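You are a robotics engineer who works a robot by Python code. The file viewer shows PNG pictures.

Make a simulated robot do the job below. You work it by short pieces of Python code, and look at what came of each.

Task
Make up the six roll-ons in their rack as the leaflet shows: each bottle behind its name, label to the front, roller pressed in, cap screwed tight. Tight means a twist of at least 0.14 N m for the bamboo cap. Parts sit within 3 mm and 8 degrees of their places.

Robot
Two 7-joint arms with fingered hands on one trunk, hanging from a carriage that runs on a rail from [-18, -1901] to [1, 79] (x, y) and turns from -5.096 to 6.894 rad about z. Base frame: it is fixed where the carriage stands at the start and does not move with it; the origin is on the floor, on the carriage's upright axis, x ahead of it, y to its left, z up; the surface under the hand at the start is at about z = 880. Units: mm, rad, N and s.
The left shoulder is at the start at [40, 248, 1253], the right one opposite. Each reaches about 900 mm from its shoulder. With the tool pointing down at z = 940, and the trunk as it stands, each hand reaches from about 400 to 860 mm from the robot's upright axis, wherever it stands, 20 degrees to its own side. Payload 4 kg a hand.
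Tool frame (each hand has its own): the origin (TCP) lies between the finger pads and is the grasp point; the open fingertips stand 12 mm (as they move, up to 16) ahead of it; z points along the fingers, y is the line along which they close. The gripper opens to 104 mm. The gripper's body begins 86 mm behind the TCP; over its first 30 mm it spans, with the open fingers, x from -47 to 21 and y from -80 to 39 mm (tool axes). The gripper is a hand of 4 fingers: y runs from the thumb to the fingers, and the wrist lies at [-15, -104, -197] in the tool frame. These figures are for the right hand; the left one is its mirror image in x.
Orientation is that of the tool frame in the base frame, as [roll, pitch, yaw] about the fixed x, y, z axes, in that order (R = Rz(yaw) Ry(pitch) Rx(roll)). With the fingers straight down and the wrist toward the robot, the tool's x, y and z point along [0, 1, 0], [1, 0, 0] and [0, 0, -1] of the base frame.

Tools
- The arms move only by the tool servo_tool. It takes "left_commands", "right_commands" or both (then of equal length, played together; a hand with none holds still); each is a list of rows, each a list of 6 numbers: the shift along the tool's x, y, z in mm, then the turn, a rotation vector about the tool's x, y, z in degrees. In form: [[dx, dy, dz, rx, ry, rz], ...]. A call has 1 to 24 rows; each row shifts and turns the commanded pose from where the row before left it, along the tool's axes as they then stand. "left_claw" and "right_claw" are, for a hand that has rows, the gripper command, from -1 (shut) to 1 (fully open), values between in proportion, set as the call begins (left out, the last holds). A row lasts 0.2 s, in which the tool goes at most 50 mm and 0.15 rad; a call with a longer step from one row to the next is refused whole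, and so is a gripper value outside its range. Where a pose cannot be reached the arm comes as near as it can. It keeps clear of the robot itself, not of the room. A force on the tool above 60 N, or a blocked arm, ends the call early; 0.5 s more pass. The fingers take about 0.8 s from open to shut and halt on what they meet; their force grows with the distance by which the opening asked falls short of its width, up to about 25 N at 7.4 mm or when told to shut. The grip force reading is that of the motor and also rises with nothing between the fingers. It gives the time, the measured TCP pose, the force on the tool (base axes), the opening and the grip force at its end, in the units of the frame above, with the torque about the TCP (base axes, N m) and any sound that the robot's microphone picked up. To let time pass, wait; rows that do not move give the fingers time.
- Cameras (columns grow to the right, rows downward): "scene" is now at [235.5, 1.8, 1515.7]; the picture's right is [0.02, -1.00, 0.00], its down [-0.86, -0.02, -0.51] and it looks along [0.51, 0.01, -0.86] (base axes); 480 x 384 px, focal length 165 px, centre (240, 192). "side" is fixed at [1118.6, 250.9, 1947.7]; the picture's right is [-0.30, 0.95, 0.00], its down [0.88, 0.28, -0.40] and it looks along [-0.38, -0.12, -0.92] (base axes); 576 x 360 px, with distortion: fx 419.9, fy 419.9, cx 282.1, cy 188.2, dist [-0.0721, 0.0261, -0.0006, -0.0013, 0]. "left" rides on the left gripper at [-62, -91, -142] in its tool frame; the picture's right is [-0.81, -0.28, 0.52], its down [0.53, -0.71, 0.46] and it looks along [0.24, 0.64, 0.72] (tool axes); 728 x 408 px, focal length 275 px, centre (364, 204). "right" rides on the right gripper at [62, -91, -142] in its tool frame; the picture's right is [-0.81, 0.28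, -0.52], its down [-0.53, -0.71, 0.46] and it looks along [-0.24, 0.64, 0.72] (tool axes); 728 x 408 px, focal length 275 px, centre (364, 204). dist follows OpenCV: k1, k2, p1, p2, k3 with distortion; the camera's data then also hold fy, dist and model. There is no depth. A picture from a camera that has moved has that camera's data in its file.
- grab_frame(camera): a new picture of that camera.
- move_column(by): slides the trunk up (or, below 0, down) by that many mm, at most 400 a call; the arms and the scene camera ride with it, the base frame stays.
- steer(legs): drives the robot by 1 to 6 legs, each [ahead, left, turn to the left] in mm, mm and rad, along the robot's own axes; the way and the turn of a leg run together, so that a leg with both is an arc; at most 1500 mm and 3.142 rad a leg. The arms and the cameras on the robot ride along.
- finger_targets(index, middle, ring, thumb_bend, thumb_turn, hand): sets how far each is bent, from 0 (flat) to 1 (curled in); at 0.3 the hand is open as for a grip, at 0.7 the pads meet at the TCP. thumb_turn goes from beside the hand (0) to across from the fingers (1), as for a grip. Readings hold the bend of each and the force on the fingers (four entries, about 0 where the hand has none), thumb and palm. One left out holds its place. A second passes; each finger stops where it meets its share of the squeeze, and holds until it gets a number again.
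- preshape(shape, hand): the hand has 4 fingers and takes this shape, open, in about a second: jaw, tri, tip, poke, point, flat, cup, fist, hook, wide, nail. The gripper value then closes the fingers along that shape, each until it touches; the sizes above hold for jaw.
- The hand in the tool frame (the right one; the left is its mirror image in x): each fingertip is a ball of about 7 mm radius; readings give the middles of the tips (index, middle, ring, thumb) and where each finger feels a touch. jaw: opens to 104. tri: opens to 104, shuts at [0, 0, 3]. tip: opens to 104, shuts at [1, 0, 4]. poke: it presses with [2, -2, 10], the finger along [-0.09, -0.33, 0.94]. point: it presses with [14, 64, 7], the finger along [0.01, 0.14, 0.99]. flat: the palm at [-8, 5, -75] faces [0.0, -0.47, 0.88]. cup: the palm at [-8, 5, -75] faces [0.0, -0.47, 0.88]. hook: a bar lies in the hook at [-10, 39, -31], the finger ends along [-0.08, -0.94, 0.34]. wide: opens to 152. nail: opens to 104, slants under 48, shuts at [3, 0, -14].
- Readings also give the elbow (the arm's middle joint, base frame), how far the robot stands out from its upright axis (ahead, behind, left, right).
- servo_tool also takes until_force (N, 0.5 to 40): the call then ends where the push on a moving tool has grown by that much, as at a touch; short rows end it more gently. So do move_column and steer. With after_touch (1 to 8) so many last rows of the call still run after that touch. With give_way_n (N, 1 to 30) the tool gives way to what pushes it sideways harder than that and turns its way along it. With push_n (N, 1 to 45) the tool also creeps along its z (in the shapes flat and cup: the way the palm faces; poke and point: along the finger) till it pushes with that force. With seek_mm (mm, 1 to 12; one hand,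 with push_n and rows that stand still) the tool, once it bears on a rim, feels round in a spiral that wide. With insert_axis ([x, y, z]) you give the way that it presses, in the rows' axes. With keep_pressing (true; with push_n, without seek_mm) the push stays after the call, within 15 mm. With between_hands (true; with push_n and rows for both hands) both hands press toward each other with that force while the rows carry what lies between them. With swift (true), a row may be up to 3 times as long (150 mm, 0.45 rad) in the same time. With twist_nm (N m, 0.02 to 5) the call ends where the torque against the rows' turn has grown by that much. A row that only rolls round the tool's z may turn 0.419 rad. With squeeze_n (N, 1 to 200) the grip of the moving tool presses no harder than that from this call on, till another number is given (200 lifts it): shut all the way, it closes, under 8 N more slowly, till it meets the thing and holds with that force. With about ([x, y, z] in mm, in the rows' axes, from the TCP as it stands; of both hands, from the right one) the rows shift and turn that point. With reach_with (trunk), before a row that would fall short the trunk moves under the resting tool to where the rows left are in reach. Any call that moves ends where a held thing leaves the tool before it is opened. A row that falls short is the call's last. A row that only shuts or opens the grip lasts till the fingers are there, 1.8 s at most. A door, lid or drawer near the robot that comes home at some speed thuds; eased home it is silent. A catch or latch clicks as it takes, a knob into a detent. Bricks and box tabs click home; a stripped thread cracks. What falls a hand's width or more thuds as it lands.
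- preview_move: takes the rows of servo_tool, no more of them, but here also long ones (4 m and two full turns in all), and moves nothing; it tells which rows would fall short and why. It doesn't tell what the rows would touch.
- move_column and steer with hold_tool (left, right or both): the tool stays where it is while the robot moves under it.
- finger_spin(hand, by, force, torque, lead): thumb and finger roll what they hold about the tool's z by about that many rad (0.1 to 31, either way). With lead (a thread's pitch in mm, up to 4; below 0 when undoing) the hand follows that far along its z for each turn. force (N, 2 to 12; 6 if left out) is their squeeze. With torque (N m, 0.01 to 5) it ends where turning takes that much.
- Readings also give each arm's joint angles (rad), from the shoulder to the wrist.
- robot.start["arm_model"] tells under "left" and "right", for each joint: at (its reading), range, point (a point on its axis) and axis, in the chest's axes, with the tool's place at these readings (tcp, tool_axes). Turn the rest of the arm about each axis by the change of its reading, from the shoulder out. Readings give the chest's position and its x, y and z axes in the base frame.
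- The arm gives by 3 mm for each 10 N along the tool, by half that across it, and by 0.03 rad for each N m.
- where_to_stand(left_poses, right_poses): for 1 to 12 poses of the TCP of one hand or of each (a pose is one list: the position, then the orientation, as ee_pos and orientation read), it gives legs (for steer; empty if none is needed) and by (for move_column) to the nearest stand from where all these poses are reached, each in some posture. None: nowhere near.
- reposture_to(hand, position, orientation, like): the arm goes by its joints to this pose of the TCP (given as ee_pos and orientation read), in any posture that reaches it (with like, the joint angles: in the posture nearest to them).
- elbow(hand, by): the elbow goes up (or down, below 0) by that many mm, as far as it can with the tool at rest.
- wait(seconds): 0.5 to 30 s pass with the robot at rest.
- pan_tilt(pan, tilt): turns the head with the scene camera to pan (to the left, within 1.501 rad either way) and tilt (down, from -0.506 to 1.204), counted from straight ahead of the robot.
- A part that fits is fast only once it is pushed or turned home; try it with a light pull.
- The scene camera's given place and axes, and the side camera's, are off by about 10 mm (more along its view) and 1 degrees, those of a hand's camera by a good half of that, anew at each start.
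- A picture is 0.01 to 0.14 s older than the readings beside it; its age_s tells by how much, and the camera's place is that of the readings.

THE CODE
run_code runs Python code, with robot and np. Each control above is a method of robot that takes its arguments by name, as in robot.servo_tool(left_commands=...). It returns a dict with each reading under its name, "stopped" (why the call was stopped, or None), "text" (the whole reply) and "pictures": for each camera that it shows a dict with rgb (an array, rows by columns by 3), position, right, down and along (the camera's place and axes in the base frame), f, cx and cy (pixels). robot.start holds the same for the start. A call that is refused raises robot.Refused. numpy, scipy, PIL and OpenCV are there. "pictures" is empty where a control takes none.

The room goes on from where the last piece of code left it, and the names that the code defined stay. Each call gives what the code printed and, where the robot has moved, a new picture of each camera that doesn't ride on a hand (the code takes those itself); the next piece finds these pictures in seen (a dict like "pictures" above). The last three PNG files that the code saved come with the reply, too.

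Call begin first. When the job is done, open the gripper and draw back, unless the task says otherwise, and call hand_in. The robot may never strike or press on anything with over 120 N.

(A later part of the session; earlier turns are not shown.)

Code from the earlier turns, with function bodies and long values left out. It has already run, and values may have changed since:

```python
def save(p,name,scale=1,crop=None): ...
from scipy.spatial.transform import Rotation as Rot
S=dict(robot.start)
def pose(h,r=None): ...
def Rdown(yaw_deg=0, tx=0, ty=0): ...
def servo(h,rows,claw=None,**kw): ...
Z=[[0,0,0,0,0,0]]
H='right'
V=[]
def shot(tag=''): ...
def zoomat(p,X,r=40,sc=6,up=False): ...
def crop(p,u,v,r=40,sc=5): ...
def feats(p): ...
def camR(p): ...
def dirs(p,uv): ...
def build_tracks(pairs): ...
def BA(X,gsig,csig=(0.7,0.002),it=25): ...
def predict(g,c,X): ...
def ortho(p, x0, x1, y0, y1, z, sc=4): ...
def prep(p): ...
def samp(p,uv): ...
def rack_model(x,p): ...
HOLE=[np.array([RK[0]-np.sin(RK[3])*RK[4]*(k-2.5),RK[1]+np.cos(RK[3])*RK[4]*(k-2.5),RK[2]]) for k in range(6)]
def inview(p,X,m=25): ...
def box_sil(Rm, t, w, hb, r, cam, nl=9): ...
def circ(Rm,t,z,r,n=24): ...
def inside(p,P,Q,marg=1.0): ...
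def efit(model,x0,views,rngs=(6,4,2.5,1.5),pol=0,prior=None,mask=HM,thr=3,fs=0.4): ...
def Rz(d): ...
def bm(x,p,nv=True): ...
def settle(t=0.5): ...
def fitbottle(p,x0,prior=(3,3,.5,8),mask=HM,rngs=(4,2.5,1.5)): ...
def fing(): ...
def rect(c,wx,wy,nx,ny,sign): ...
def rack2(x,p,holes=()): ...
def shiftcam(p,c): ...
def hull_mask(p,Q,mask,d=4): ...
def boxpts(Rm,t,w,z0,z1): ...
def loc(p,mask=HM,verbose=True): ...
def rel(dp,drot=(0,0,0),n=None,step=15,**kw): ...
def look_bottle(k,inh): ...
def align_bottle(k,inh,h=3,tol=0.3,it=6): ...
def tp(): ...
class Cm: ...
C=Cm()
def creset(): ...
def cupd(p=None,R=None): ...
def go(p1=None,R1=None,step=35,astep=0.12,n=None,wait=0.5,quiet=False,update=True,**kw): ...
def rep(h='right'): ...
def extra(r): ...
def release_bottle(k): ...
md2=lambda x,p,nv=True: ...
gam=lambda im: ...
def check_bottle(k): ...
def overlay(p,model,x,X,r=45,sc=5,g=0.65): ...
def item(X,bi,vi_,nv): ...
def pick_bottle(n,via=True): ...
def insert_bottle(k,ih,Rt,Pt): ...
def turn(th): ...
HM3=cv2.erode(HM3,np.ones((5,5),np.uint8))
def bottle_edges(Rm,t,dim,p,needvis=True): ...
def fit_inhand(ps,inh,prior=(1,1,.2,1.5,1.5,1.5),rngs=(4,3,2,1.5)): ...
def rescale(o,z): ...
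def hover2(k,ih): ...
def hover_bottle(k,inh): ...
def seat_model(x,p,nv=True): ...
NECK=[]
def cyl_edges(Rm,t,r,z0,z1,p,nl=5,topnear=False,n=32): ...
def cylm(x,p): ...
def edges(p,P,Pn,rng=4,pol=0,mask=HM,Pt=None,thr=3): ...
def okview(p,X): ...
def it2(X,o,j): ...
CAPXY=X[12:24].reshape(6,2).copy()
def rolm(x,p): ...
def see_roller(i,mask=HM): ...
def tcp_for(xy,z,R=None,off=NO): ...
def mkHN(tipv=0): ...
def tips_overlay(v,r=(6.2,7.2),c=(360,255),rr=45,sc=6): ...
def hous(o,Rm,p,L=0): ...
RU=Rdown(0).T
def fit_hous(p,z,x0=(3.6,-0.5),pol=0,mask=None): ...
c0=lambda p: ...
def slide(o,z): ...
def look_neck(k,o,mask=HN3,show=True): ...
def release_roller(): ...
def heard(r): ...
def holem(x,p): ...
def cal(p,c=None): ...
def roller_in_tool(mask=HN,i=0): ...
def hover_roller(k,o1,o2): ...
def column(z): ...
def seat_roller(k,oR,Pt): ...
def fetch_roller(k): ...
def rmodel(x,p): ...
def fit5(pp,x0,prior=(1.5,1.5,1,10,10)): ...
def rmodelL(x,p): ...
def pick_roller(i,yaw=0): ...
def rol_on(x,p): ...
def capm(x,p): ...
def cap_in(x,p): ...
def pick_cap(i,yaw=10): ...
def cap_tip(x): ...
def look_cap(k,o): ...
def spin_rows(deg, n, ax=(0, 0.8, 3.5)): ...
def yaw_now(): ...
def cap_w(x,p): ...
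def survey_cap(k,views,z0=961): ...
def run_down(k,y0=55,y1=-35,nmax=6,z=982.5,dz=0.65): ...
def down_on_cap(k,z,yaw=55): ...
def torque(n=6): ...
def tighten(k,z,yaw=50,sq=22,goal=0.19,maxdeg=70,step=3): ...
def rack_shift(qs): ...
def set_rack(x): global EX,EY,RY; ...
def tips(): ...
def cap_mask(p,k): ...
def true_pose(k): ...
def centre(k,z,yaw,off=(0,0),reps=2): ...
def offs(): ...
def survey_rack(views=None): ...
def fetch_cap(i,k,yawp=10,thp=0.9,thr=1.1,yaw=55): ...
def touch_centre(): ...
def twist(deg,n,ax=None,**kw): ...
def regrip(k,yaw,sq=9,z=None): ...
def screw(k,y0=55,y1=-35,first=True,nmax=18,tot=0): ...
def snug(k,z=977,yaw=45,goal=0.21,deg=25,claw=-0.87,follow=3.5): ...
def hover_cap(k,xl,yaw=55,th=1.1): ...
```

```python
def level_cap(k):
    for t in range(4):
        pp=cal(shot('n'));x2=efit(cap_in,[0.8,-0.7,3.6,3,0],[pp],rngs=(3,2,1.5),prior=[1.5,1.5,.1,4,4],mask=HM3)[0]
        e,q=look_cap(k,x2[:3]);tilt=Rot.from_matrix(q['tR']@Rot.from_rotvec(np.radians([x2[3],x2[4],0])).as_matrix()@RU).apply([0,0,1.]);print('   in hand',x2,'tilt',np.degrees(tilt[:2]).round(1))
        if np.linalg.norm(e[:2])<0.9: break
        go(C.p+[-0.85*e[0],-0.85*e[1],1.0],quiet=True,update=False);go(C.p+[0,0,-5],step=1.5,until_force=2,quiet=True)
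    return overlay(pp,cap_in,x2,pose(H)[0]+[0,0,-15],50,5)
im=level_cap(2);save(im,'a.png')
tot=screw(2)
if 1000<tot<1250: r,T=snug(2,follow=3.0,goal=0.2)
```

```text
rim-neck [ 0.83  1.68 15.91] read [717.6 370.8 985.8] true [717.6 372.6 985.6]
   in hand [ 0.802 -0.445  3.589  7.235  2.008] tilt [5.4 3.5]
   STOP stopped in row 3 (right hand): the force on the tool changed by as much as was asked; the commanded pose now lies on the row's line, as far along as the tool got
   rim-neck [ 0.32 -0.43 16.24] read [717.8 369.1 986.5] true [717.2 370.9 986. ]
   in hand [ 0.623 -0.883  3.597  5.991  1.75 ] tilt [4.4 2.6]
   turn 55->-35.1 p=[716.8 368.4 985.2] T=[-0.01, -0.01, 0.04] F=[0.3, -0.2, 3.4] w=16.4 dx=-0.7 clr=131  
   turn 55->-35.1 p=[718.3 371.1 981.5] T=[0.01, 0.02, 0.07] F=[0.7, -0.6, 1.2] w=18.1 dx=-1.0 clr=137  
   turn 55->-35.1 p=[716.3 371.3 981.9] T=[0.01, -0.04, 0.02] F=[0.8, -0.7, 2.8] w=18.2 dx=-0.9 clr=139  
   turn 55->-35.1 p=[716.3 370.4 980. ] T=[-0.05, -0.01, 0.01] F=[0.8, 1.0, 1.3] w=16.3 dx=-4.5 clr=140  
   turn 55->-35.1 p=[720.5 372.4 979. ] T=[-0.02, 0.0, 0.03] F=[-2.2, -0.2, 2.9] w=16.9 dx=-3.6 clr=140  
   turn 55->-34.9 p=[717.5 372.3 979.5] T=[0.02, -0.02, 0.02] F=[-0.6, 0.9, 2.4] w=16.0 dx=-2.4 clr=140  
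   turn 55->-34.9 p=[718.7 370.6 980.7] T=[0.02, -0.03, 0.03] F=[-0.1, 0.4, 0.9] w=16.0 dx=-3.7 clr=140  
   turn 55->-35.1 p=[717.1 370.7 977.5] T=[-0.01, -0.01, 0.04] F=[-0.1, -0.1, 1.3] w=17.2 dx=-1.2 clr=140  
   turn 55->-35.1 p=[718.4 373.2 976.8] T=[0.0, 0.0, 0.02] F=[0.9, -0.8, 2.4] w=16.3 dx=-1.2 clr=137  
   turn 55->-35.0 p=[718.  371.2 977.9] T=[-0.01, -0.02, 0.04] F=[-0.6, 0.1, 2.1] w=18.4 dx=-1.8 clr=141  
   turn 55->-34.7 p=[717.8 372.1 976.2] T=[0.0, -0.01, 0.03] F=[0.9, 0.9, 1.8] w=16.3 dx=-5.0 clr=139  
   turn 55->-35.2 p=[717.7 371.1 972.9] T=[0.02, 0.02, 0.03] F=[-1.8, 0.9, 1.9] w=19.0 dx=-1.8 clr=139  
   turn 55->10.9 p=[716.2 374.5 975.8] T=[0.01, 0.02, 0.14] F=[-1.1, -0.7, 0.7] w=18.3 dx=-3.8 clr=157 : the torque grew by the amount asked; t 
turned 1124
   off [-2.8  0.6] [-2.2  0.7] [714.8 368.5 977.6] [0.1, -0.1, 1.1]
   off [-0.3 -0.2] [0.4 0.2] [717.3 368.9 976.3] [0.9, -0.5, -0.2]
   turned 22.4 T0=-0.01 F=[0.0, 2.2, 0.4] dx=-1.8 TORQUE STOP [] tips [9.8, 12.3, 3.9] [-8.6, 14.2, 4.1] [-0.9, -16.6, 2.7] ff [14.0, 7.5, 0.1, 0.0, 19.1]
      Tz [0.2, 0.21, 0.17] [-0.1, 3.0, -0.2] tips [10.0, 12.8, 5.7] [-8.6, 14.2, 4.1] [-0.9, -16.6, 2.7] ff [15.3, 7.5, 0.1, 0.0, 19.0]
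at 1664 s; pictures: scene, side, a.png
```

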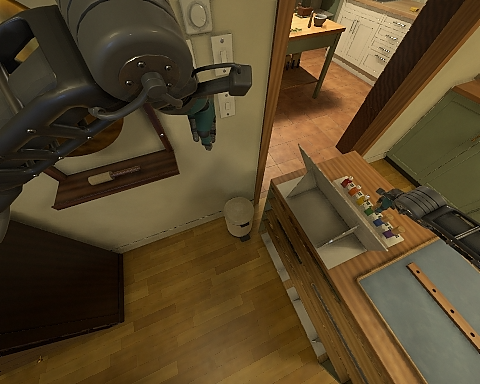

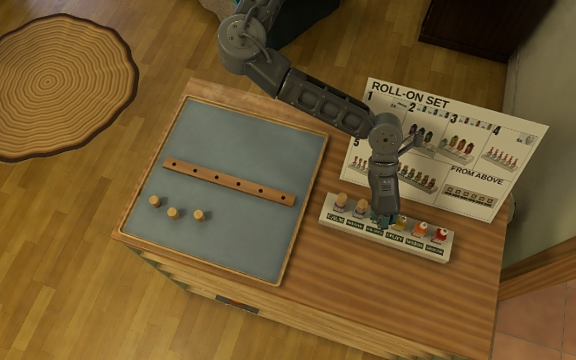

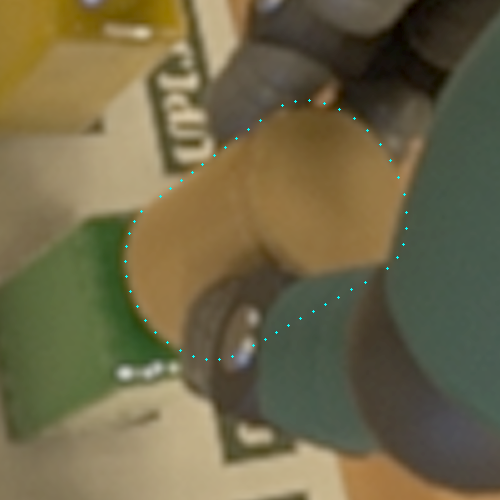

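```python
go(C.p+[0,0,55],step=12,quiet=True);servo(H,Z*2,-0.3)
qs=survey_rack([([760,430,1035],5),([770,360,1035],5),([770,300,1035],10),([740,260,1040],35),([707,237,1035],10)])
e=fetch_cap(3,3,thp=0.85,thr=1.25)
im=level_cap(3);save(im,'b.png')
```

```text
rack shift [ 0.018 -0.552 -0.062] 0.46 [111, 153, 148, 85, 69]
total [-3.395 -0.806  0.   ] [-0.649 -0.857  0.   ]
turn None [-0.1, 70.7, 0.845] [1.7, 72.5, 1317.1]
t=1680.5 p=[ 770.7  144.1 1045.8] yaw=14.7 z=[-0.008 -0.004] F=[-0.15, -0.03, 0.24] T=[0.0, 0.01, -0.02] w=36.4 g=0.1 clr=287
column None [1.0, 70.6, 1301.2] [0.829, 1.325, -0.859, 1.688, -2.258, 1.19, -2.154]
   seen [-0.66  0.4 ] 0.22 [30]
   seen [-2.53 -0.52] 0.21 [29]
   seen [-2.6   0.73] 0.14 [27]
t=1690.9 p=[844.6 -74.5 907.5] yaw=9.8 z=[ 0.    -0.005] F=[-0.15, 0.27, 0.06] T=[0.04, 0.0, -0.01] w=43.1 g=0.0 clr=456
   q [0.518, 1.546, -1.052, 1.346, -2.016, 0.513, -2.295]
t=1693.8 p=[844.7 -74.5 907.6] yaw=9.8 z=[ 0.001 -0.005] F=[-0.13, -0.05, 0.21] T=[-0.01, -0.01, 0.02] w=16.5 g=10.1 clr=456
   tips [[10.1, 12.7, 3.3], [-8.4, 13.9, 4.5], [-24.8, -4.6, -65.1], [0.7, -17.7, 3.3]] ff [4.3, 5.8, 0.0, 0.1, 9.1, 0.1] {'right_touch': [[5.8, 9.0, 3.7], [-6.0, 10.0, 4.3], None, [0.6, -13.0, 3.7]]}
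   grasp [ 1.136 -1.691  2.351  0.013  0.02 ] 0.08 [27]
t=1695.8 p=[845.7 -74.6 959. ] yaw=9.8 z=[ 0.001 -0.005] F=[0.21, 0.02, -0.23] T=[0.0, -0.02, -0.01] w=16.2 g=9.8 clr=461
   lifted [ 0.912 -1.702  2.345  0.33   0.202] 0.14 [27]
   tips [[10.1, 12.7, 3.3], [-8.4, 13.9, 4.5], [-25.1, -4.5, -65.3], [0.7, -17.7, 3.3]] ff [4.3, 5.6, 0.0, 0.1, 9.1, 0.1] {'right_touch': [[6.0, 9.0, 4.1], [-6.5, 10.8, 3.7], None, [0.8, -13.5, 3.1]]}
turn None [-2.0, 71.3, 1.247] [0.5, 72.3, 1298.5]
t=1704.2 p=[ 771.   149.6 1045.9] yaw=20.5 z=[0.    0.004] F=[0.11, -0.29, -0.34] T=[0.04, -0.01, -0.01] w=16.4 g=9.3 clr=292
column None [0.9, 70.9, 1318.6] [0.646, 2.117, -1.26, 1.911, -2.056, 0.559, -1.88]
   rim-neck [-0.02  2.38 40.1 ] read [ 717.7  426.  1028.3] true [ 718.3  426.5 1028.5]
   rim-neck [ 1.15 -0.43 28.08] read [ 718.7  423.  1016.7] true [ 719.4  423.7 1016.5]
   rim-neck [-0.15 -1.13 21.23] read [ 718.1  422.4 1010. ] true [ 718.1  423.  1009.7]
   rim-neck [ 0.26 -0.15 17.26] read [ 717.2  423.2 1005.7] true [ 718.5  424.  1005.7]
[[0.3, -1.4, 2.3, 3.3, 2.2], [0.3, -1.4, 2.3, 1.3, 1.9], [0.2, -1.5, 2.3, 2.9, 2.5], [0.4, -1.5, 2.3, 2.5, 1.8]]
t=1712.5 p=[ 717.2  423.2 1005.7] yaw=55.1 z=[0.006 0.003] F=[0.07, 0.17, -0.18] T=[-0.03, 0.02, 0.0] w=16.4 g=9.9 clr=204
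[0.716, 1.391, -0.899, 1.545, -2.042, 0.815, -2.578]
   STOP stopped in row 13 (right hand): the force on the tool changed by as much as was asked; the commanded pose now lies on the row's line, as far along as the tool got
t=1716.2 p=[717.3 421.6 984.6] yaw=55.1 z=[0.005 0.001] F=[0.25, -0.49, 0.62] T=[0.02, 0.0, 0.03] w=17.2 g=9.8 clr=197
   rim-neck [ 0.28 -0.62 -4.13] read [717.3 421.6 984.6] true [718.5 423.5 984.3]
   tips [[8.8, 13.1, 3.3], [-9.5, 14.0, 2.8], [-25.1, -4.5, -65.3], [0.7, -17.7, 3.3]] ff [4.1, 7.0, 0.0, 0.0, 9.8, 0.0] {'right_touch': [[5.7, 9.0, 3.2], [-6.4, 9.4, 4.5], None, [-0.4, -12.5, 3.1]]}
   in hand [ 0.578 -1.469  2.335  3.043  1.515]
   rim-neck [ 1.56 -0.08 14.62] read [717.3 421.6 984.6] true [718.5 423.5 984.3]
   in hand [ 0.151 -0.523  3.591  4.494  1.657] tilt [3.7 2.7]
   STOP stopped in row 4 (right hand): the force on the tool changed by as much as was asked; the commanded pose now lies on the row's line, as far along as the tool got
   rim-neck [ 1.14 -0.35 14.66] read [717.3 421.8 984.8] true [718.  423.3 984.4]
   in hand [ 0.062 -0.54   3.591  4.192  2.174] tilt [3.9 2.1]
   STOP stopped in row 3 (right hand): the force on the tool changed by as much as was asked; the commanded pose now lies on the row's line, as far along as the tool got
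   rim-neck [ 1.37  0.34 15.09] read [718.8 421.9 984.8] true [717.7 423.7 984.8]
   in hand [-0.241 -0.027  3.583  6.311  3.149] tilt [5.9 3.2]
   STOP stopped in row 3 (right hand): the force on the tool changed by as much as was asked; the commanded pose now lies on the row's line, as far along as the tool got
   rim-neck [-1.58 -0.11 15.37] read [714.8 422.9 986.2] true [715.6 423.4 985.1]
   in hand [ 0.426 -0.559  3.592  2.474  0.049] tilt [1.  1.8]
   STOP stopped in row 3 (right hand): the force on the tool changed by as much as was asked; the commanded pose now lies on the row's line, as far along as the tool got
at 1727 s; pictures: scene, side, a.png, b.png
```

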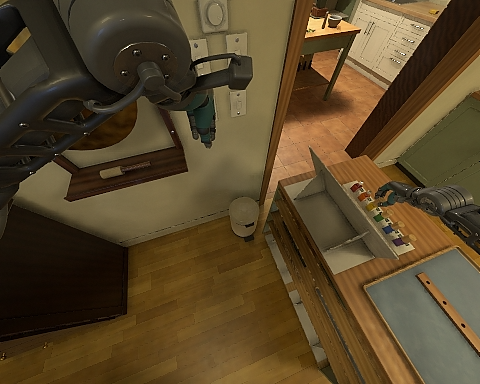

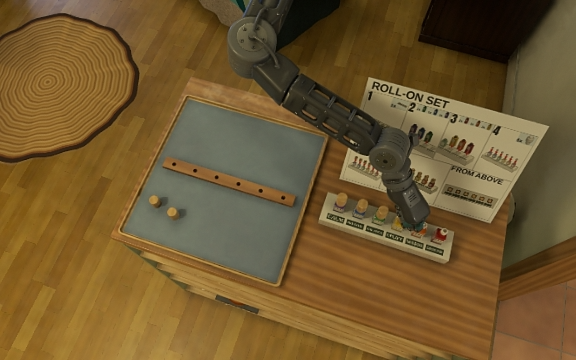

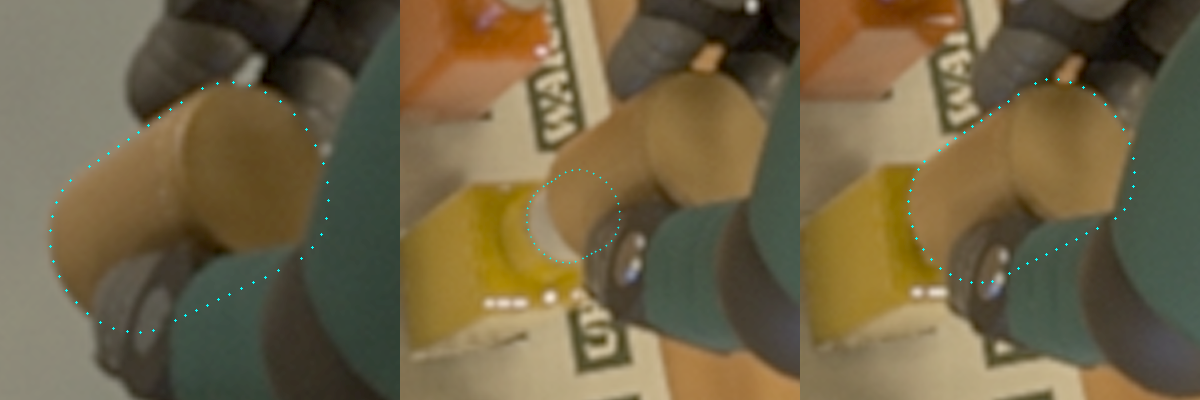

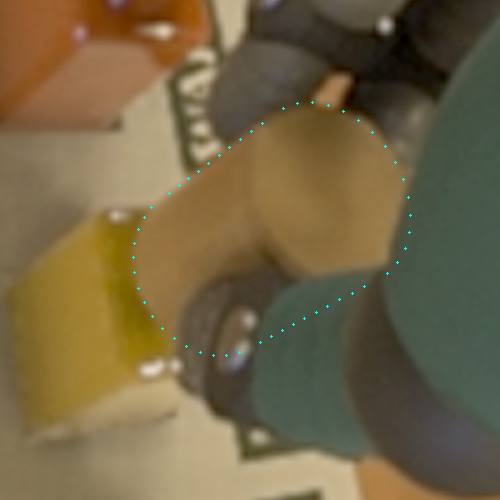

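```python
import inspect
print(pose(H))
tot=screw(3)
print('tot',tot)
```

```text
(array([716.5, 422.6, 985.1]), array([[-0.82 ,  0.572,  0.006],
       [ 0.572,  0.82 ,  0.003],
       [-0.003,  0.006, -1.   ]]))
   turn 55->-34.8 p=[718.1 421.8 984.4] T=[-0.01, -0.02, 0.01] F=[0.3, -0.2, 1.9] w=16.6 dx=-0.2 clr=123  
   turn 55->-35.2 p=[720.5 423.9 980.5] T=[0.01, 0.03, 0.03] F=[-0.3, -0.2, 1.8] w=18.9 dx=-2.1 clr=127  
   turn 55->-34.9 p=[716.5 419.6 980.4] T=[0.01, 0.03, 0.0] F=[0.2, 1.0, 1.2] w=18.0 dx=0.2 clr=129  
   turn 55->-34.8 p=[718.4 422.3 980.2] T=[0.01, -0.03, 0.03] F=[0.7, 0.0, 0.4] w=17.6 dx=-3.0 clr=130  
   turn 55->-35.2 p=[719.1 420.5 980.6] T=[-0.02, 0.02, 0.0] F=[0.2, 0.5, 1.3] w=15.1 dx=-3.0 clr=130  
   turn 55->-35.1 p=[718.5 422.7 979.3] T=[0.01, -0.02, 0.03] F=[-0.5, -0.7, 1.3] w=17.5 dx=-1.9 clr=128  
   turn 55->-35.1 p=[718.2 422.9 978.9] T=[-0.02, 0.04, 0.03] F=[0.5, 0.5, 2.1] w=16.8 dx=-2.4 clr=127  
   turn 55->-35.1 p=[719.3 424.5 979.4] T=[0.01, 0.04, -0.01] F=[-1.3, -0.1, 2.3] w=15.6 dx=-1.4 clr=127  
   turn 55->-35.1 p=[719.  421.4 977.3] T=[0.04, -0.02, 0.04] F=[-1.7, 0.8, 2.4] w=15.9 dx=0.7 clr=126  
   turn 55->-34.9 p=[718.3 421.6 977.2] T=[0.0, 0.0, 0.03] F=[-0.3, 1.0, 1.6] w=17.5 dx=-2.0 clr=127  
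   turn 55->-35.1 p=[717.5 424.  977.1] T=[-0.02, -0.04, 0.0] F=[-0.9, 0.2, 2.7] w=18.1 dx=-2.5 clr=126  
   turn 55->-34.7 p=[718.2 424.  975.9] T=[0.04, -0.03, 0.1] F=[0.1, 1.7, 0.0] w=19.5 dx=-3.4 clr=129 : the torque grew by the amount asked; t 
turned 1080
tot 1079.8351721073552
at 1860 s; pictures: scene, side
```

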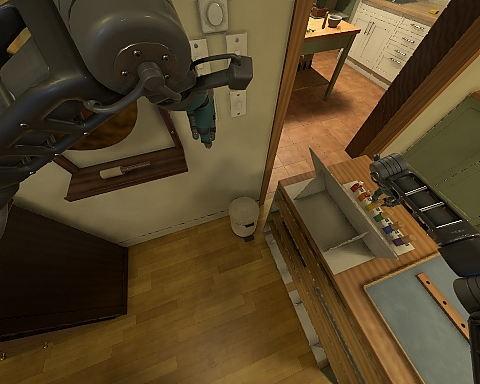

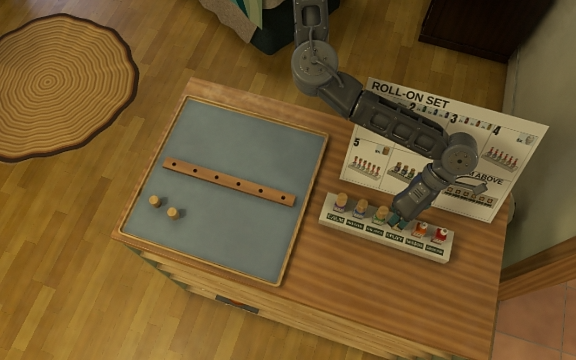

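```python
r,Ts=snug(3,follow=3.0,goal=0.2)
print(Ts)
```

```text
off [-1.3  0.9] [-2.8  0.4] [717.  421.9 976.5] [-0.6, 0.0, -0.1]
   off [0.1 1.1] [1.2 1.7] [716.8 420.2 975.4] [0.0, 0.4, -0.4]
   turned 21.9 T0=-0.03 F=[-0.4, -0.1, 0.5] dx=1.3 TORQUE STOP [] tips [9.4, 15.6, 4.3] [-9.5, 14.2, 3.5] [-1.4, -15.4, 2.9] ff [16.2, 8.3, 0.0, 0.0, 20.2]
      Tz [0.2, 0.19, 0.19] [-0.9, 0.1, 0.4] tips [9.8, 16.0, 4.4] [-9.5, 14.2, 3.5] [-1.4, -15.4, 2.9] ff [16.5, 8.4, 0.0, 0.0, 19.9]
[0.2, 0.19, 0.19]
at 1881 s; pictures: scene, side
```

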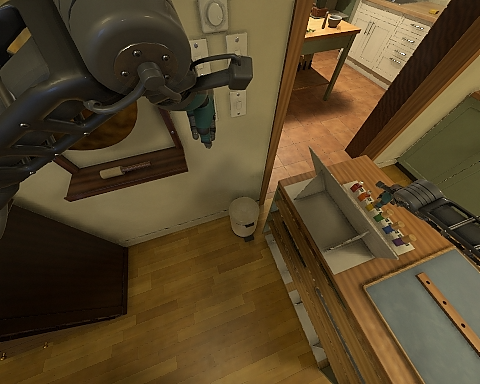

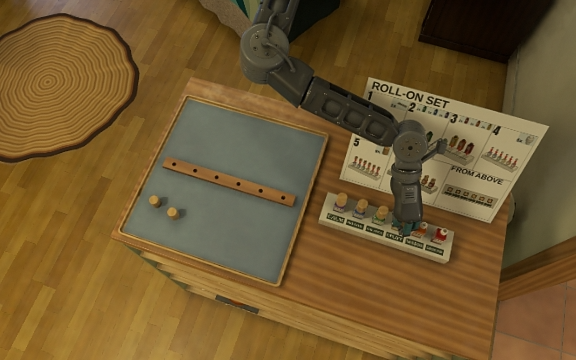

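```python
go(C.p+[0,0,55],step=12); servo(H,Z*2,-0.3)
survey_rack([([760,470,1035],15),([760,430,1035],5),([770,360,1035],5),([770,300,1035],10)])
```

```text
t=1882.5 p=[ 719.   419.1 1031.8] yaw=22.4 z=[0.    0.006] F=[-0.18, 0.05, -0.37] T=[-0.02, 0.01, 0.01] w=30.1 g=0.0 clr=184
rack shift [ 0.475 -0.     0.002] 0.32 [98, 122, 155, 149]
total [-2.917 -0.807  0.   ] [-0.178 -0.857  0.   ]
at 1889 s; pictures: scene, side
```

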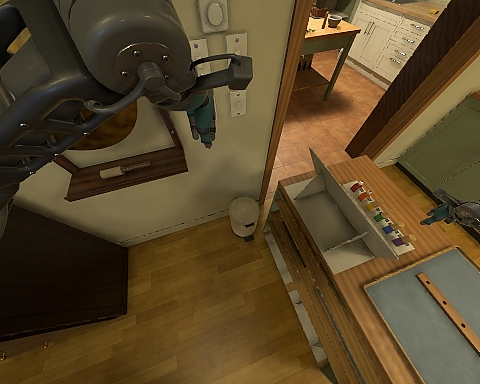

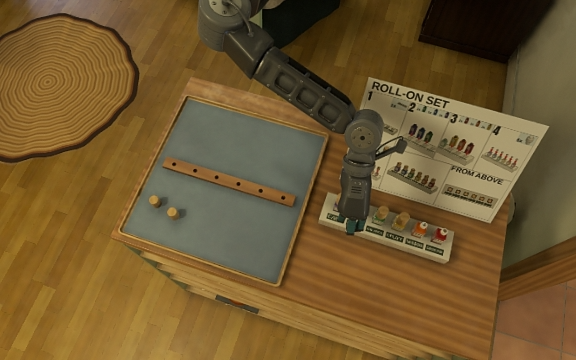

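```python
print(CAPXY)
e=fetch_cap(4,4,yawp=5,thp=0.8,thr=1.28,yaw=60)
print(e)
```

```text
[[ 845.979  116.915]
 [ 853.468   64.791]
 [ 844.702  -11.193]
 [ 844.086  -75.253]
 [ 859.295 -143.478]
 [ 843.054 -203.825]]
turn None [-1.1, 70.8, 0.808] [1.3, 71.6, 1317.4]
t=1895.4 p=[ 770.3  155.  1043.8] yaw=15.2 z=[-0.007 -0.001] F=[0.11, -0.09, 0.44] T=[-0.05, -0.01, 0.01] w=35.3 g=0.1 clr=281
column None [0.9, 70.6, 1300.5] [0.942, 1.239, -0.956, 1.644, -2.276, 1.201, -2.168]
   seen [-0.47  0.55] 0.13 [30]
   seen [0.55 0.35] 0.09 [29]
   seen [-0.44  1.3 ] 0.14 [27]
t=1906.3 p=[ 860.6 -144.4  907.3] yaw=5.1 z=[-0.003 -0.   ] F=[-0.18, -0.45, 0.36] T=[0.0, 0.0, 0.0] w=42.6 g=0.1 clr=502
   q [0.592, 1.527, -1.129, 1.206, -1.843, 0.485, -2.466]
t=1908.9 p=[ 860.7 -144.4  907.5] yaw=5.1 z=[-0.003 -0.   ] F=[-0.01, -0.1, 0.37] T=[-0.01, 0.02, 0.01] w=14.6 g=12.9 clr=502
   tips [[9.3, 13.3, 4.2], [-9.5, 15.5, 4.1], [-24.9, -4.6, -65.4], [-0.9, -17.6, 3.3]] ff [7.6, 5.2, 0.1, 0.0, 12.4, 0.0] {'right_touch': [[6.9, 9.8, 4.0], [-6.4, 11.1, 4.3], None, [-1.2, -11.7, 3.1]]}
   grasp [ 0.822 -0.449  2.241  0.038 -0.043] 0.19 [26]
t=1911.0 p=[ 860.7 -144.5  960.9] yaw=5.1 z=[-0.003 -0.   ] F=[-0.09, 0.4, 0.21] T=[-0.04, 0.02, 0.0] w=14.5 g=12.5 clr=509
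   lifted [ 0.718 -0.522  2.235  1.421 -0.838] 0.1 [27]
   tips [[9.3, 13.3, 4.2], [-9.5, 15.5, 4.1], [-24.9, -4.6, -65.4], [-0.9, -17.6, 3.3]] ff [7.6, 5.4, 0.1, 0.0, 12.3, 0.0] {'right_touch': [[6.8, 9.8, 4.5], [-6.2, 10.8, 3.8], None, [-1.0, -12.5, 2.5]]}
turn None [-1.5, 70.3, 1.275] [0.6, 71.1, 1297.6]
t=1920.2 p=[ 770.7  144.5 1043.5] yaw=19.3 z=[ 0.005 -0.001] F=[-0.12, 0.19, -0.14] T=[-0.02, -0.01, -0.01] w=14.1 g=14.2 clr=290
column None [0.3, 70.6, 1319.5] [0.752, 2.14, -1.358, 1.927, -2.087, 0.585, -1.878]
   rim-neck [ 1.69  0.55 40.68] read [ 720.5  475.6 1029.2] true [ 720.9  475.8 1029. ]
   rim-neck [-0.46 -0.95 26.85] read [ 717.5  474.  1015.7] true [ 718.9  474.2 1015.2]
   rim-neck [-0.67  0.81 20.48] read [ 718.2  474.8 1009.1] true [ 718.7  476.  1008.8]
   rim-neck [-1.12 -0.36 16.74] read [ 717.2  472.4 1004.2] true [ 718.2  474.8 1005.1]
[[1.1, -1.1, 2.2, 1.8, -0.6], [0.7, -0.7, 2.2, 1.7, 1.7], [0.3, -0.5, 2.2, 2.2, 1.2], [0.5, -0.5, 2.2, 1.4, 1.0]]
t=1929.2 p=[ 717.2  472.4 1004.2] yaw=59.9 z=[-0.005  0.017] F=[0.14, -0.09, -0.29] T=[0.0, 0.0, 0.0] w=14.5 g=14.0 clr=194
[0.775, 1.267, -0.892, 1.393, -1.991, 0.815, -2.749]
   STOP stopped in row 12 (right hand): the force on the tool changed by as much as was asked; the commanded pose now lies on the row's line, as far along as the tool got
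t=1932.7 p=[717.6 473.9 984.9] yaw=59.9 z=[-0.005  0.017] F=[0.12, -0.51, 0.85] T=[-0.03, -0.01, 0.01] w=14.5 g=13.7 clr=190
   rim-neck [-1.47  1.26 -3.26] read [717.6 473.9 984.9] true [717.9 476.5 985.1]
   tips [[8.5, 13.8, 3.9], [-9.2, 15.0, 3.8], [-24.9, -4.6, -65.4], [-1.6, -16.7, 3.2]] ff [9.6, 7.5, 0.0, 0.1, 14.8, 0.1] {'right_touch': [[7.3, 11.1, 4.1], [-6.6, 11.0, 3.2], None, [-1.1, -11.8, 3.4]]}
   in hand [ 0.403 -0.67   2.23   3.547 -0.212]
[-1.466  1.264 -3.256]
at 1933 s; pictures: scene, side, a.png
```

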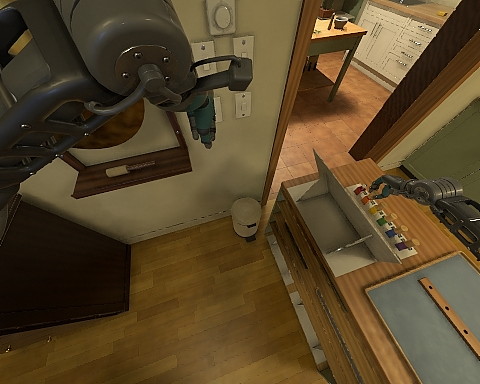

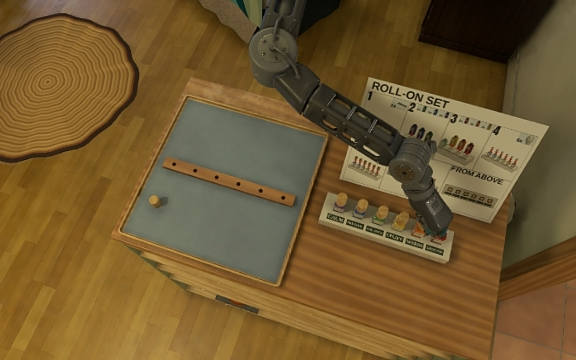

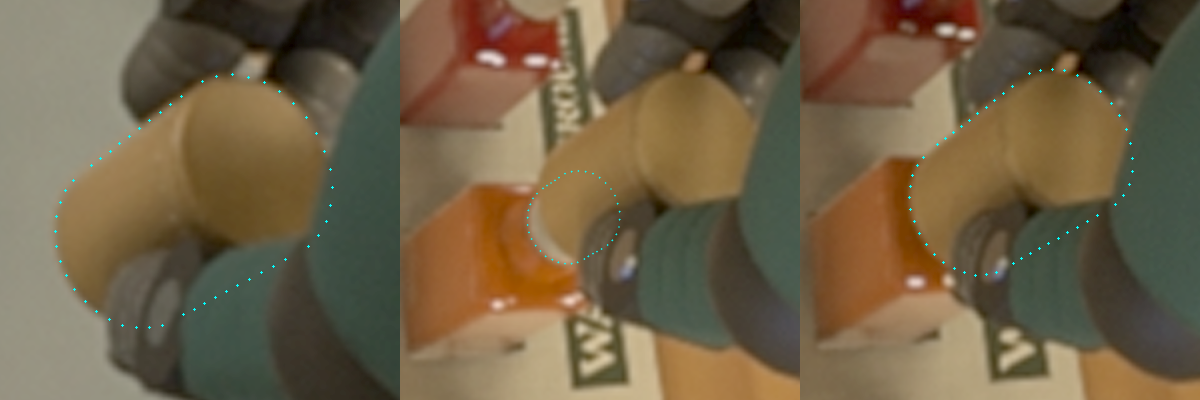

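```python
def level_cap(k,z0=3.6,n=2):
    for t in range(n+1):
        pp=cal(shot('n'));x2=efit(cap_in,[0.6,-0.7,z0,3,0],[pp],rngs=(3,2,1.5),prior=[1.5,1.5,.1,4,4],mask=HM3)[0]
        e,q=look_cap(k,x2[:3]);tilt=Rot.from_matrix(q['tR']@Rot.from_rotvec(np.radians([x2[3],x2[4],0])).as_matrix()@RU).apply([0,0,1.]);print('   in hand',x2,'tilt',np.degrees(tilt[:2]).round(1))
        if np.linalg.norm(e[:2])<0.9 or t==n: break
        go(C.p+[-0.7*e[0],-0.7*e[1],1.0],quiet=True,update=False);go(C.p+[0,0,-5],step=1.5,until_force=2,quiet=True)
    return overlay(pp,cap_in,x2,pose(H)[0]+[0,0,-15],50,5)
im=level_cap(4,2.2,1);save(im,'a.png');rep();fing()
```

```text
   rim-neck [-1.17  0.97 16.77] read [717.6 473.9 984.9] true [717.9 476.5 985.1]
   in hand [ 0.431 -0.691  2.197  3.423 -0.306] tilt [1.8 2.1]
   STOP stopped in row 4 (right hand): the force on the tool changed by as much as was asked; the commanded pose now lies on the row's line, as far along as the tool got
   rim-neck [ 0.09 -0.01 16.35] read [717.5 475.1 984.1] true [719.2 475.3 984.6]
   in hand [ 0.537 -0.555  2.197  4.404  0.277] tilt [2.8 2.7]
t=1935.8 p=[717.5 475.1 984.1] yaw=59.9 z=[-0.005  0.017] F=[0.04, -0.4, 0.57] T=[0.01, 0.03, -0.01] w=14.5 g=14.2 clr=189
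   tips [[8.5, 13.8, 3.9], [-9.2, 15.0, 3.8], [-24.9, -4.6, -65.4], [-1.6, -16.7, 3.2]] ff [9.7, 7.3, 0.0, 0.0, 14.9, 0.0] {'right_touch': [[7.4, 10.3, 4.1], [-6.5, 10.9, 4.1], None, [-0.9, -12.2, 2.8]]}
at 1936 s; pictures: scene, side, a.png
```

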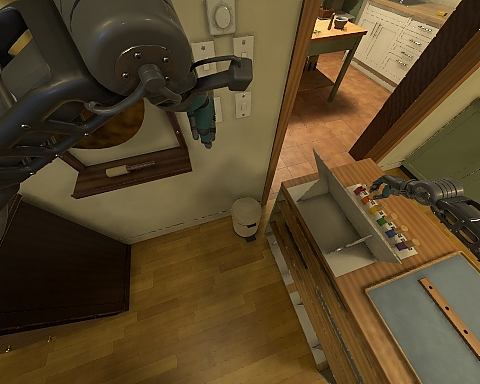

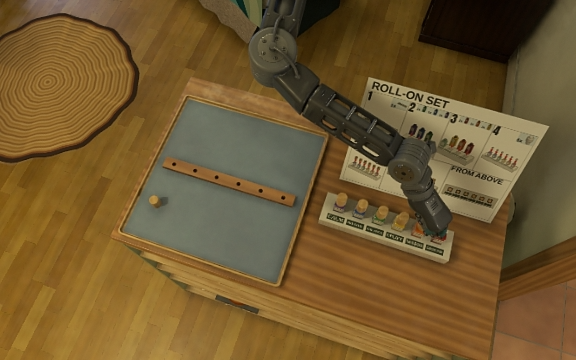

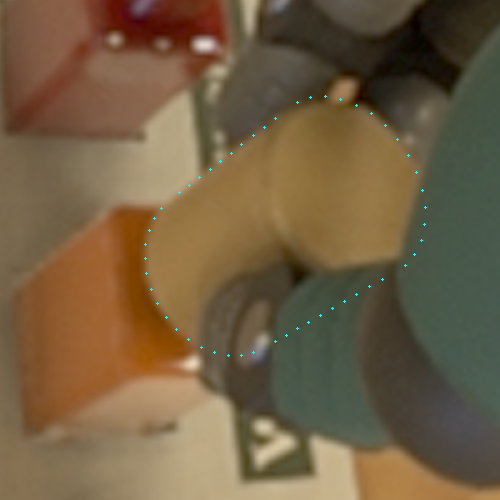

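```python
tot=screw(4,60,-20,nmax=2)
print(tot)
```

```text
turn 60->-20.1 p=[718.  474.7 984.9] T=[-0.02, -0.04, 0.02] F=[1.2, -0.1, 1.4] w=14.7 dx=-1.1 clr=115  
   turn 60->-19.6 p=[720.  475.5 980. ] T=[-0.04, -0.02, -0.01] F=[0.7, -0.1, 0.2] w=16.6 dx=-3.0 clr=120  
   turn 60->-20.6 p=[717.5 475.  980.4] T=[-0.02, -0.01, 0.03] F=[1.8, 0.4, 0.9] w=18.1 dx=-1.9 clr=117  
turned 240
240.19746027544866
at 1961 s; pictures: scene, side
```

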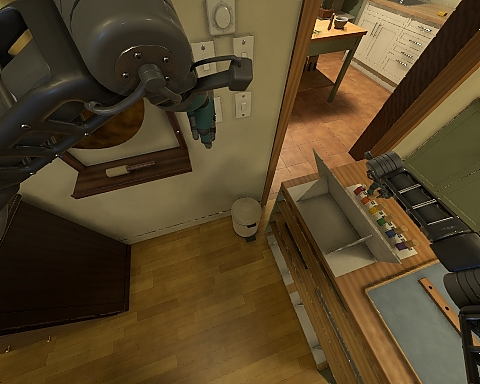

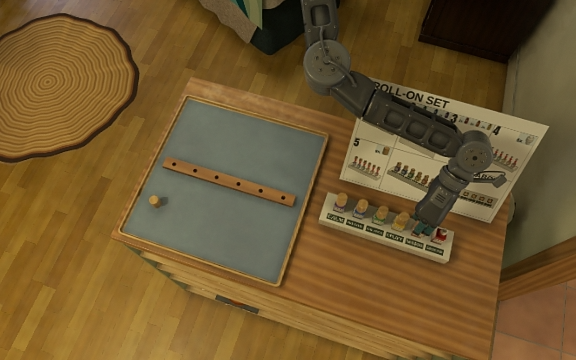

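```python
tot=screw(4,60,-20,first=False,nmax=14,tot=tot)
print(tot)
```

```text
turn 60->-19.8 p=[720.1 476.7 979.6] T=[-0.01, -0.02, 0.01] F=[0.2, 0.4, 0.3] w=17.7 dx=-3.2 clr=119  
   turn 60->-20.0 p=[719.1 474.5 980.7] T=[-0.01, -0.01, 0.06] F=[0.5, -0.3, 1.6] w=17.3 dx=-0.6 clr=120  
   turn 60->-20.1 p=[720.1 473.2 980.3] T=[-0.02, -0.02, 0.07] F=[0.2, 0.3, 2.1] w=17.9 dx=-1.7 clr=121  
   turn 60->-20.2 p=[720.  474.3 978.3] T=[0.03, -0.01, 0.03] F=[0.3, 0.5, 2.3] w=15.0 dx=-1.6 clr=120  
   turn 60->-19.8 p=[721.3 475.2 979.1] T=[0.0, 0.02, 0.01] F=[0.2, 0.9, 1.5] w=16.5 dx=-2.9 clr=120  
   turn 60->-19.9 p=[720.3 475.4 977.8] T=[0.02, 0.01, 0.04] F=[0.0, 0.6, 1.5] w=18.1 dx=-1.7 clr=122  
   turn 60->-20.1 p=[719.7 473.6 977.3] T=[-0.01, 0.03, -0.01] F=[-0.1, 0.2, 1.6] w=17.8 dx=-0.8 clr=124  
   turn 60->-20.1 p=[719.6 475.5 977. ] T=[0.0, -0.02, 0.07] F=[0.1, 1.1, 0.5] w=18.1 dx=-2.7 clr=120  
   turn 60->-20.0 p=[720.2 475.3 978.3] T=[0.0, -0.01, 0.03] F=[-0.6, 1.6, 3.0] w=16.9 dx=-2.3 clr=121  
   turn 60->-19.8 p=[719.8 474.7 974.8] T=[0.01, -0.02, 0.01] F=[-0.3, 0.7, 2.3] w=15.4 dx=-3.3 clr=121  
   turn 60->-19.3 p=[718.8 472.3 976.1] T=[0.04, -0.02, 0.06] F=[0.8, 1.7, 0.9] w=15.9 dx=-2.2 clr=125 : the torque grew by the amount asked; t 
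turned 1119
1119.339435774663
at 2083 s; pictures: scene, side
```

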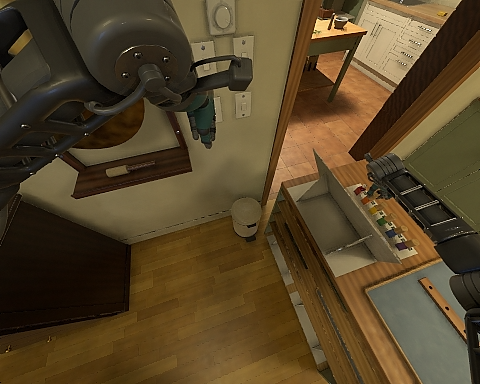

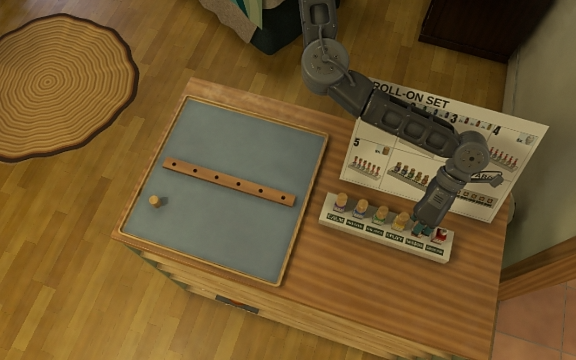

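```python
r,Ts=snug(4,follow=3.0,goal=0.2)
print(Ts)
```

```text
off [-0.1 -0.4] [-0.3 -0.7] [717.3 473.6 976.9] [-0.5, 0.0, -0.9]
   turned 18.4 T0=0.02 F=[0.5, 1.6, 0.5] dx=-0.9 TORQUE STOP [] tips [9.0, 13.3, 4.4] [-9.1, 14.2, 4.3] [-2.1, -17.2, 3.2] ff [13.4, 10.4, 0.1, 0.0, 20.3]
      Tz [0.2, 0.16, 0.18] [0.6, 2.2, 0.1] tips [9.0, 13.3, 4.4] [-9.1, 14.2, 4.3] [-1.0, -17.4, 3.7] ff [13.7, 10.3, 0.1, 0.1, 20.4]
[0.2, 0.16, 0.18]
at 2096 s; pictures: scene, side
```

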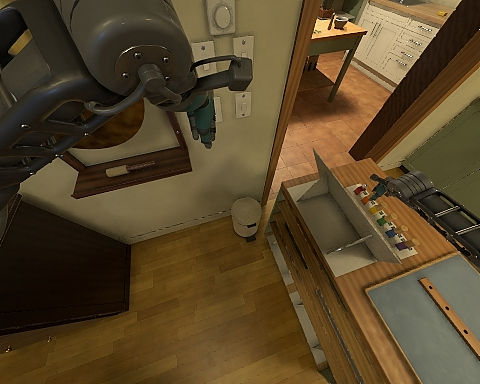

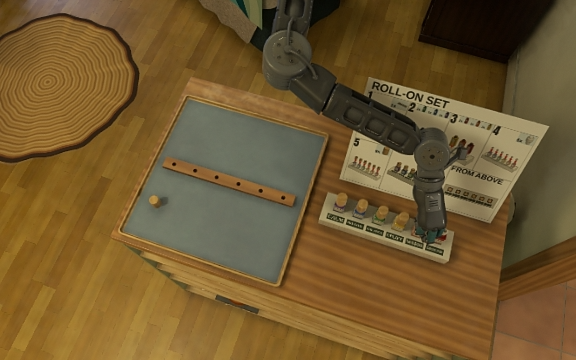

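```python
r,Ts=snug(4,follow=3.0,goal=0.215,deg=20)
print(Ts)
go(C.p+[0,0,55],step=12); servo(H,Z*2,-0.3)
qs=survey_rack([([760,470,1035],15),([760,430,1035],5),([770,360,1035],5),([770,300,1035],10)])
```

```text
off [0.8 0.7] [-0.4  0.6] [717.9 473.7 976.6] [-0.4, -0.3, 1.6]
   turned 18.6 T0=0.02 F=[1.1, 2.0, 0.4] dx=-2.2 TORQUE STOP [] tips [8.8, 13.4, 3.5] [-9.7, 15.7, 4.0] [-3.1, -15.2, 2.5] ff [13.5, 10.2, 0.1, 0.1, 18.5]
      Tz [0.18, 0.21, 0.23] [0.1, 2.4, 0.0] tips [8.8, 13.4, 3.5] [-10.0, 14.5, 4.0] [-2.3, -14.6, 1.6] ff [15.2, 8.8, 0.0, 0.0, 19.4]
[0.18, 0.21, 0.23]
t=2109.0 p=[ 719.3  472.3 1031.5] yaw=26.1 z=[-0.002  0.007] F=[-0.05, 0.22, -0.05] T=[0.01, 0.01, 0.04] w=31.0 g=0.0 clr=179
rack shift [-0.798  0.013 -0.005] 0.25 [99, 99, 158, 150]
total [-3.727 -0.794  0.   ] [-0.964 -0.844  0.   ]
at 2115 s; pictures: scene, side
```

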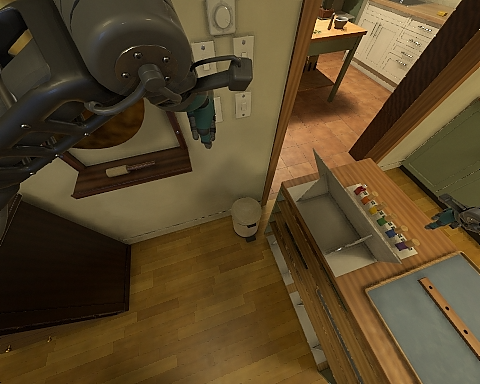

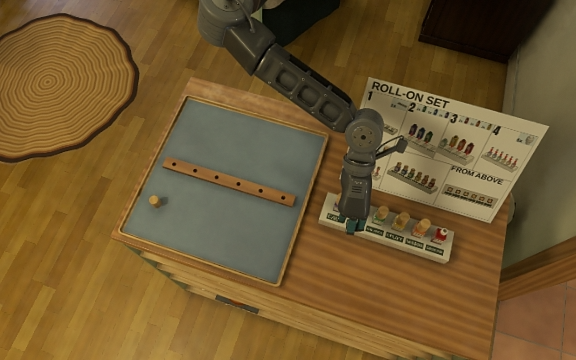

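```python
e=fetch_cap(5,5,yawp=0,thp=0.72,thr=1.28,yaw=66)
print(e)
```

```text
turn None [2.5, 72.4, 0.709] [1.4, 71.1, 1325.3]
t=2122.7 p=[ 771.   145.5 1048.6] yaw=14.3 z=[-0.006 -0.002] F=[0.24, 0.38, 0.45] T=[0.01, 0.0, 0.0] w=36.1 g=0.1 clr=286
column None [1.1, 72.2, 1299.7] [1.0, 1.084, -0.96, 1.573, -2.323, 1.253, -2.222]
   seen [-1.82  1.81] 0.18 [31]
   seen [-0.23  1.21] 0.19 [30]
   seen [-2.31  2.18] 0.14 [28]
t=2134.3 p=[ 843.7 -202.8  908.2] yaw=0.2 z=[-0.005 -0.005] F=[0.09, 0.34, -0.03] T=[-0.01, -0.01, 0.02] w=43.0 g=0.0 clr=534
   q [0.595, 1.484, -1.077, 1.194, -1.901, 0.534, -2.452]
t=2137.3 p=[ 843.9 -202.8  908.5] yaw=0.2 z=[-0.005 -0.005] F=[0.05, 0.19, 0.59] T=[0.0, 0.0, 0.01] w=15.0 g=13.3 clr=534
   tips [[9.3, 8.4, 4.2], [-9.7, 14.1, 3.5], [-25.1, -4.1, -65.6], [0.3, -18.8, 2.9]] ff [3.9, 7.4, 0.0, 0.0, 11.0, 0.0] {'right_touch': [[5.6, 5.0, 4.7], [-8.0, 9.1, 3.7], None, [-0.1, -13.7, 2.8]]}
   grasp [-2.787 -2.994  3.284  0.009  1.939] 0.1 [24]
t=2139.5 p=[ 842.4 -204.6  961.5] yaw=0.2 z=[-0.005 -0.005] F=[0.03, -0.26, -0.25] T=[-0.01, -0.02, 0.02] w=14.9 g=14.2 clr=541
   lifted [-3.203 -2.61   3.276  2.014  2.725] 0.12 [22]
   tips [[9.0, 7.4, 2.8], [-8.7, 13.5, 4.1], [-25.1, -4.1, -65.6], [0.3, -18.8, 2.9]] ff [3.7, 9.7, 0.1, 0.0, 12.8, 0.0] {'right_touch': [[6.0, 4.7, 3.3], [-8.2, 9.2, 4.2], None, [-1.9, -14.2, 3.6]]}
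turn None [-1.0, 70.4, 1.274] [1.0, 70.9, 1301.5]
t=2149.6 p=[ 772.5  145.1 1047.9] yaw=19.4 z=[0.006 0.004] F=[-0.13, -0.11, -0.07] T=[-0.01, 0.01, 0.01] w=15.1 g=10.0 clr=293
column None [0.5, 70.7, 1318.8] [0.75, 2.14, -1.347, 1.92, -2.072, 0.585, -1.89]
   rim-neck [-0.76  1.52 39.35] read [ 716.6  531.1 1028. ] true [ 716.3  531.6 1028.7]
   rim-neck [ 0.74  0.12 27.98] read [ 716.9  529.4 1016.8] true [ 717.7  530.2 1017.3]
   rim-neck [-0.12  0.44 21.  ] read [ 717.3  530.  1010.1] true [ 716.9  530.5 1010.3]
   rim-neck [ 0.42 -0.55 16.85] read [ 716.9  529.7 1006.8] true [ 717.4  529.5 1006.2]
[[-3.6, -2.7, 3.3, 3.2, 0.4], [-3.7, -2.6, 3.3, 4.1, 1.1], [-3.7, -2.6, 3.3, 3.3, 1.2], [-3.7, -2.6, 3.3, 3.3, 1.2]]
t=2158.9 p=[ 716.9  529.7 1006.8] yaw=66.1 z=[0.033 0.01 ] F=[0.19, 0.01, -0.22] T=[-0.01, 0.0, 0.0] w=15.0 g=9.7 clr=171
[0.887, 1.08, -0.883, 1.197, -2.014, 0.862, -2.962]
   STOP stopped in row 13 (right hand): the force on the tool changed by as much as was asked; the commanded pose now lies on the row's line, as far along as the tool got
t=2162.7 p=[717.7 529.1 985.7] yaw=66.1 z=[0.033 0.01 ] F=[-0.28, 0.23, 0.79] T=[-0.03, 0.03, -0.03] w=14.8 g=11.7 clr=163
   rim-neck [ 0.82  1.05 -4.32] read [717.7 529.1 985.7] true [717.8 531.1 985. ]
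   tips [[9.1, 8.8, 3.4], [-7.9, 13.8, 2.8], [-25.1, -4.1, -65.6], [-0.8, -18.5, 3.0]] ff [2.8, 10.0, 0.0, 0.0, 11.7, 0.2] {'right_touch': [[5.5, 4.4, 3.5], [-7.3, 9.5, 3.2], None, [-2.0, -14.0, 3.5]]}
   in hand [-3.584 -2.881  3.275  4.455  4.024]
[ 0.815  1.054 -4.317]
at 2163 s; pictures: scene, side, a.png
```

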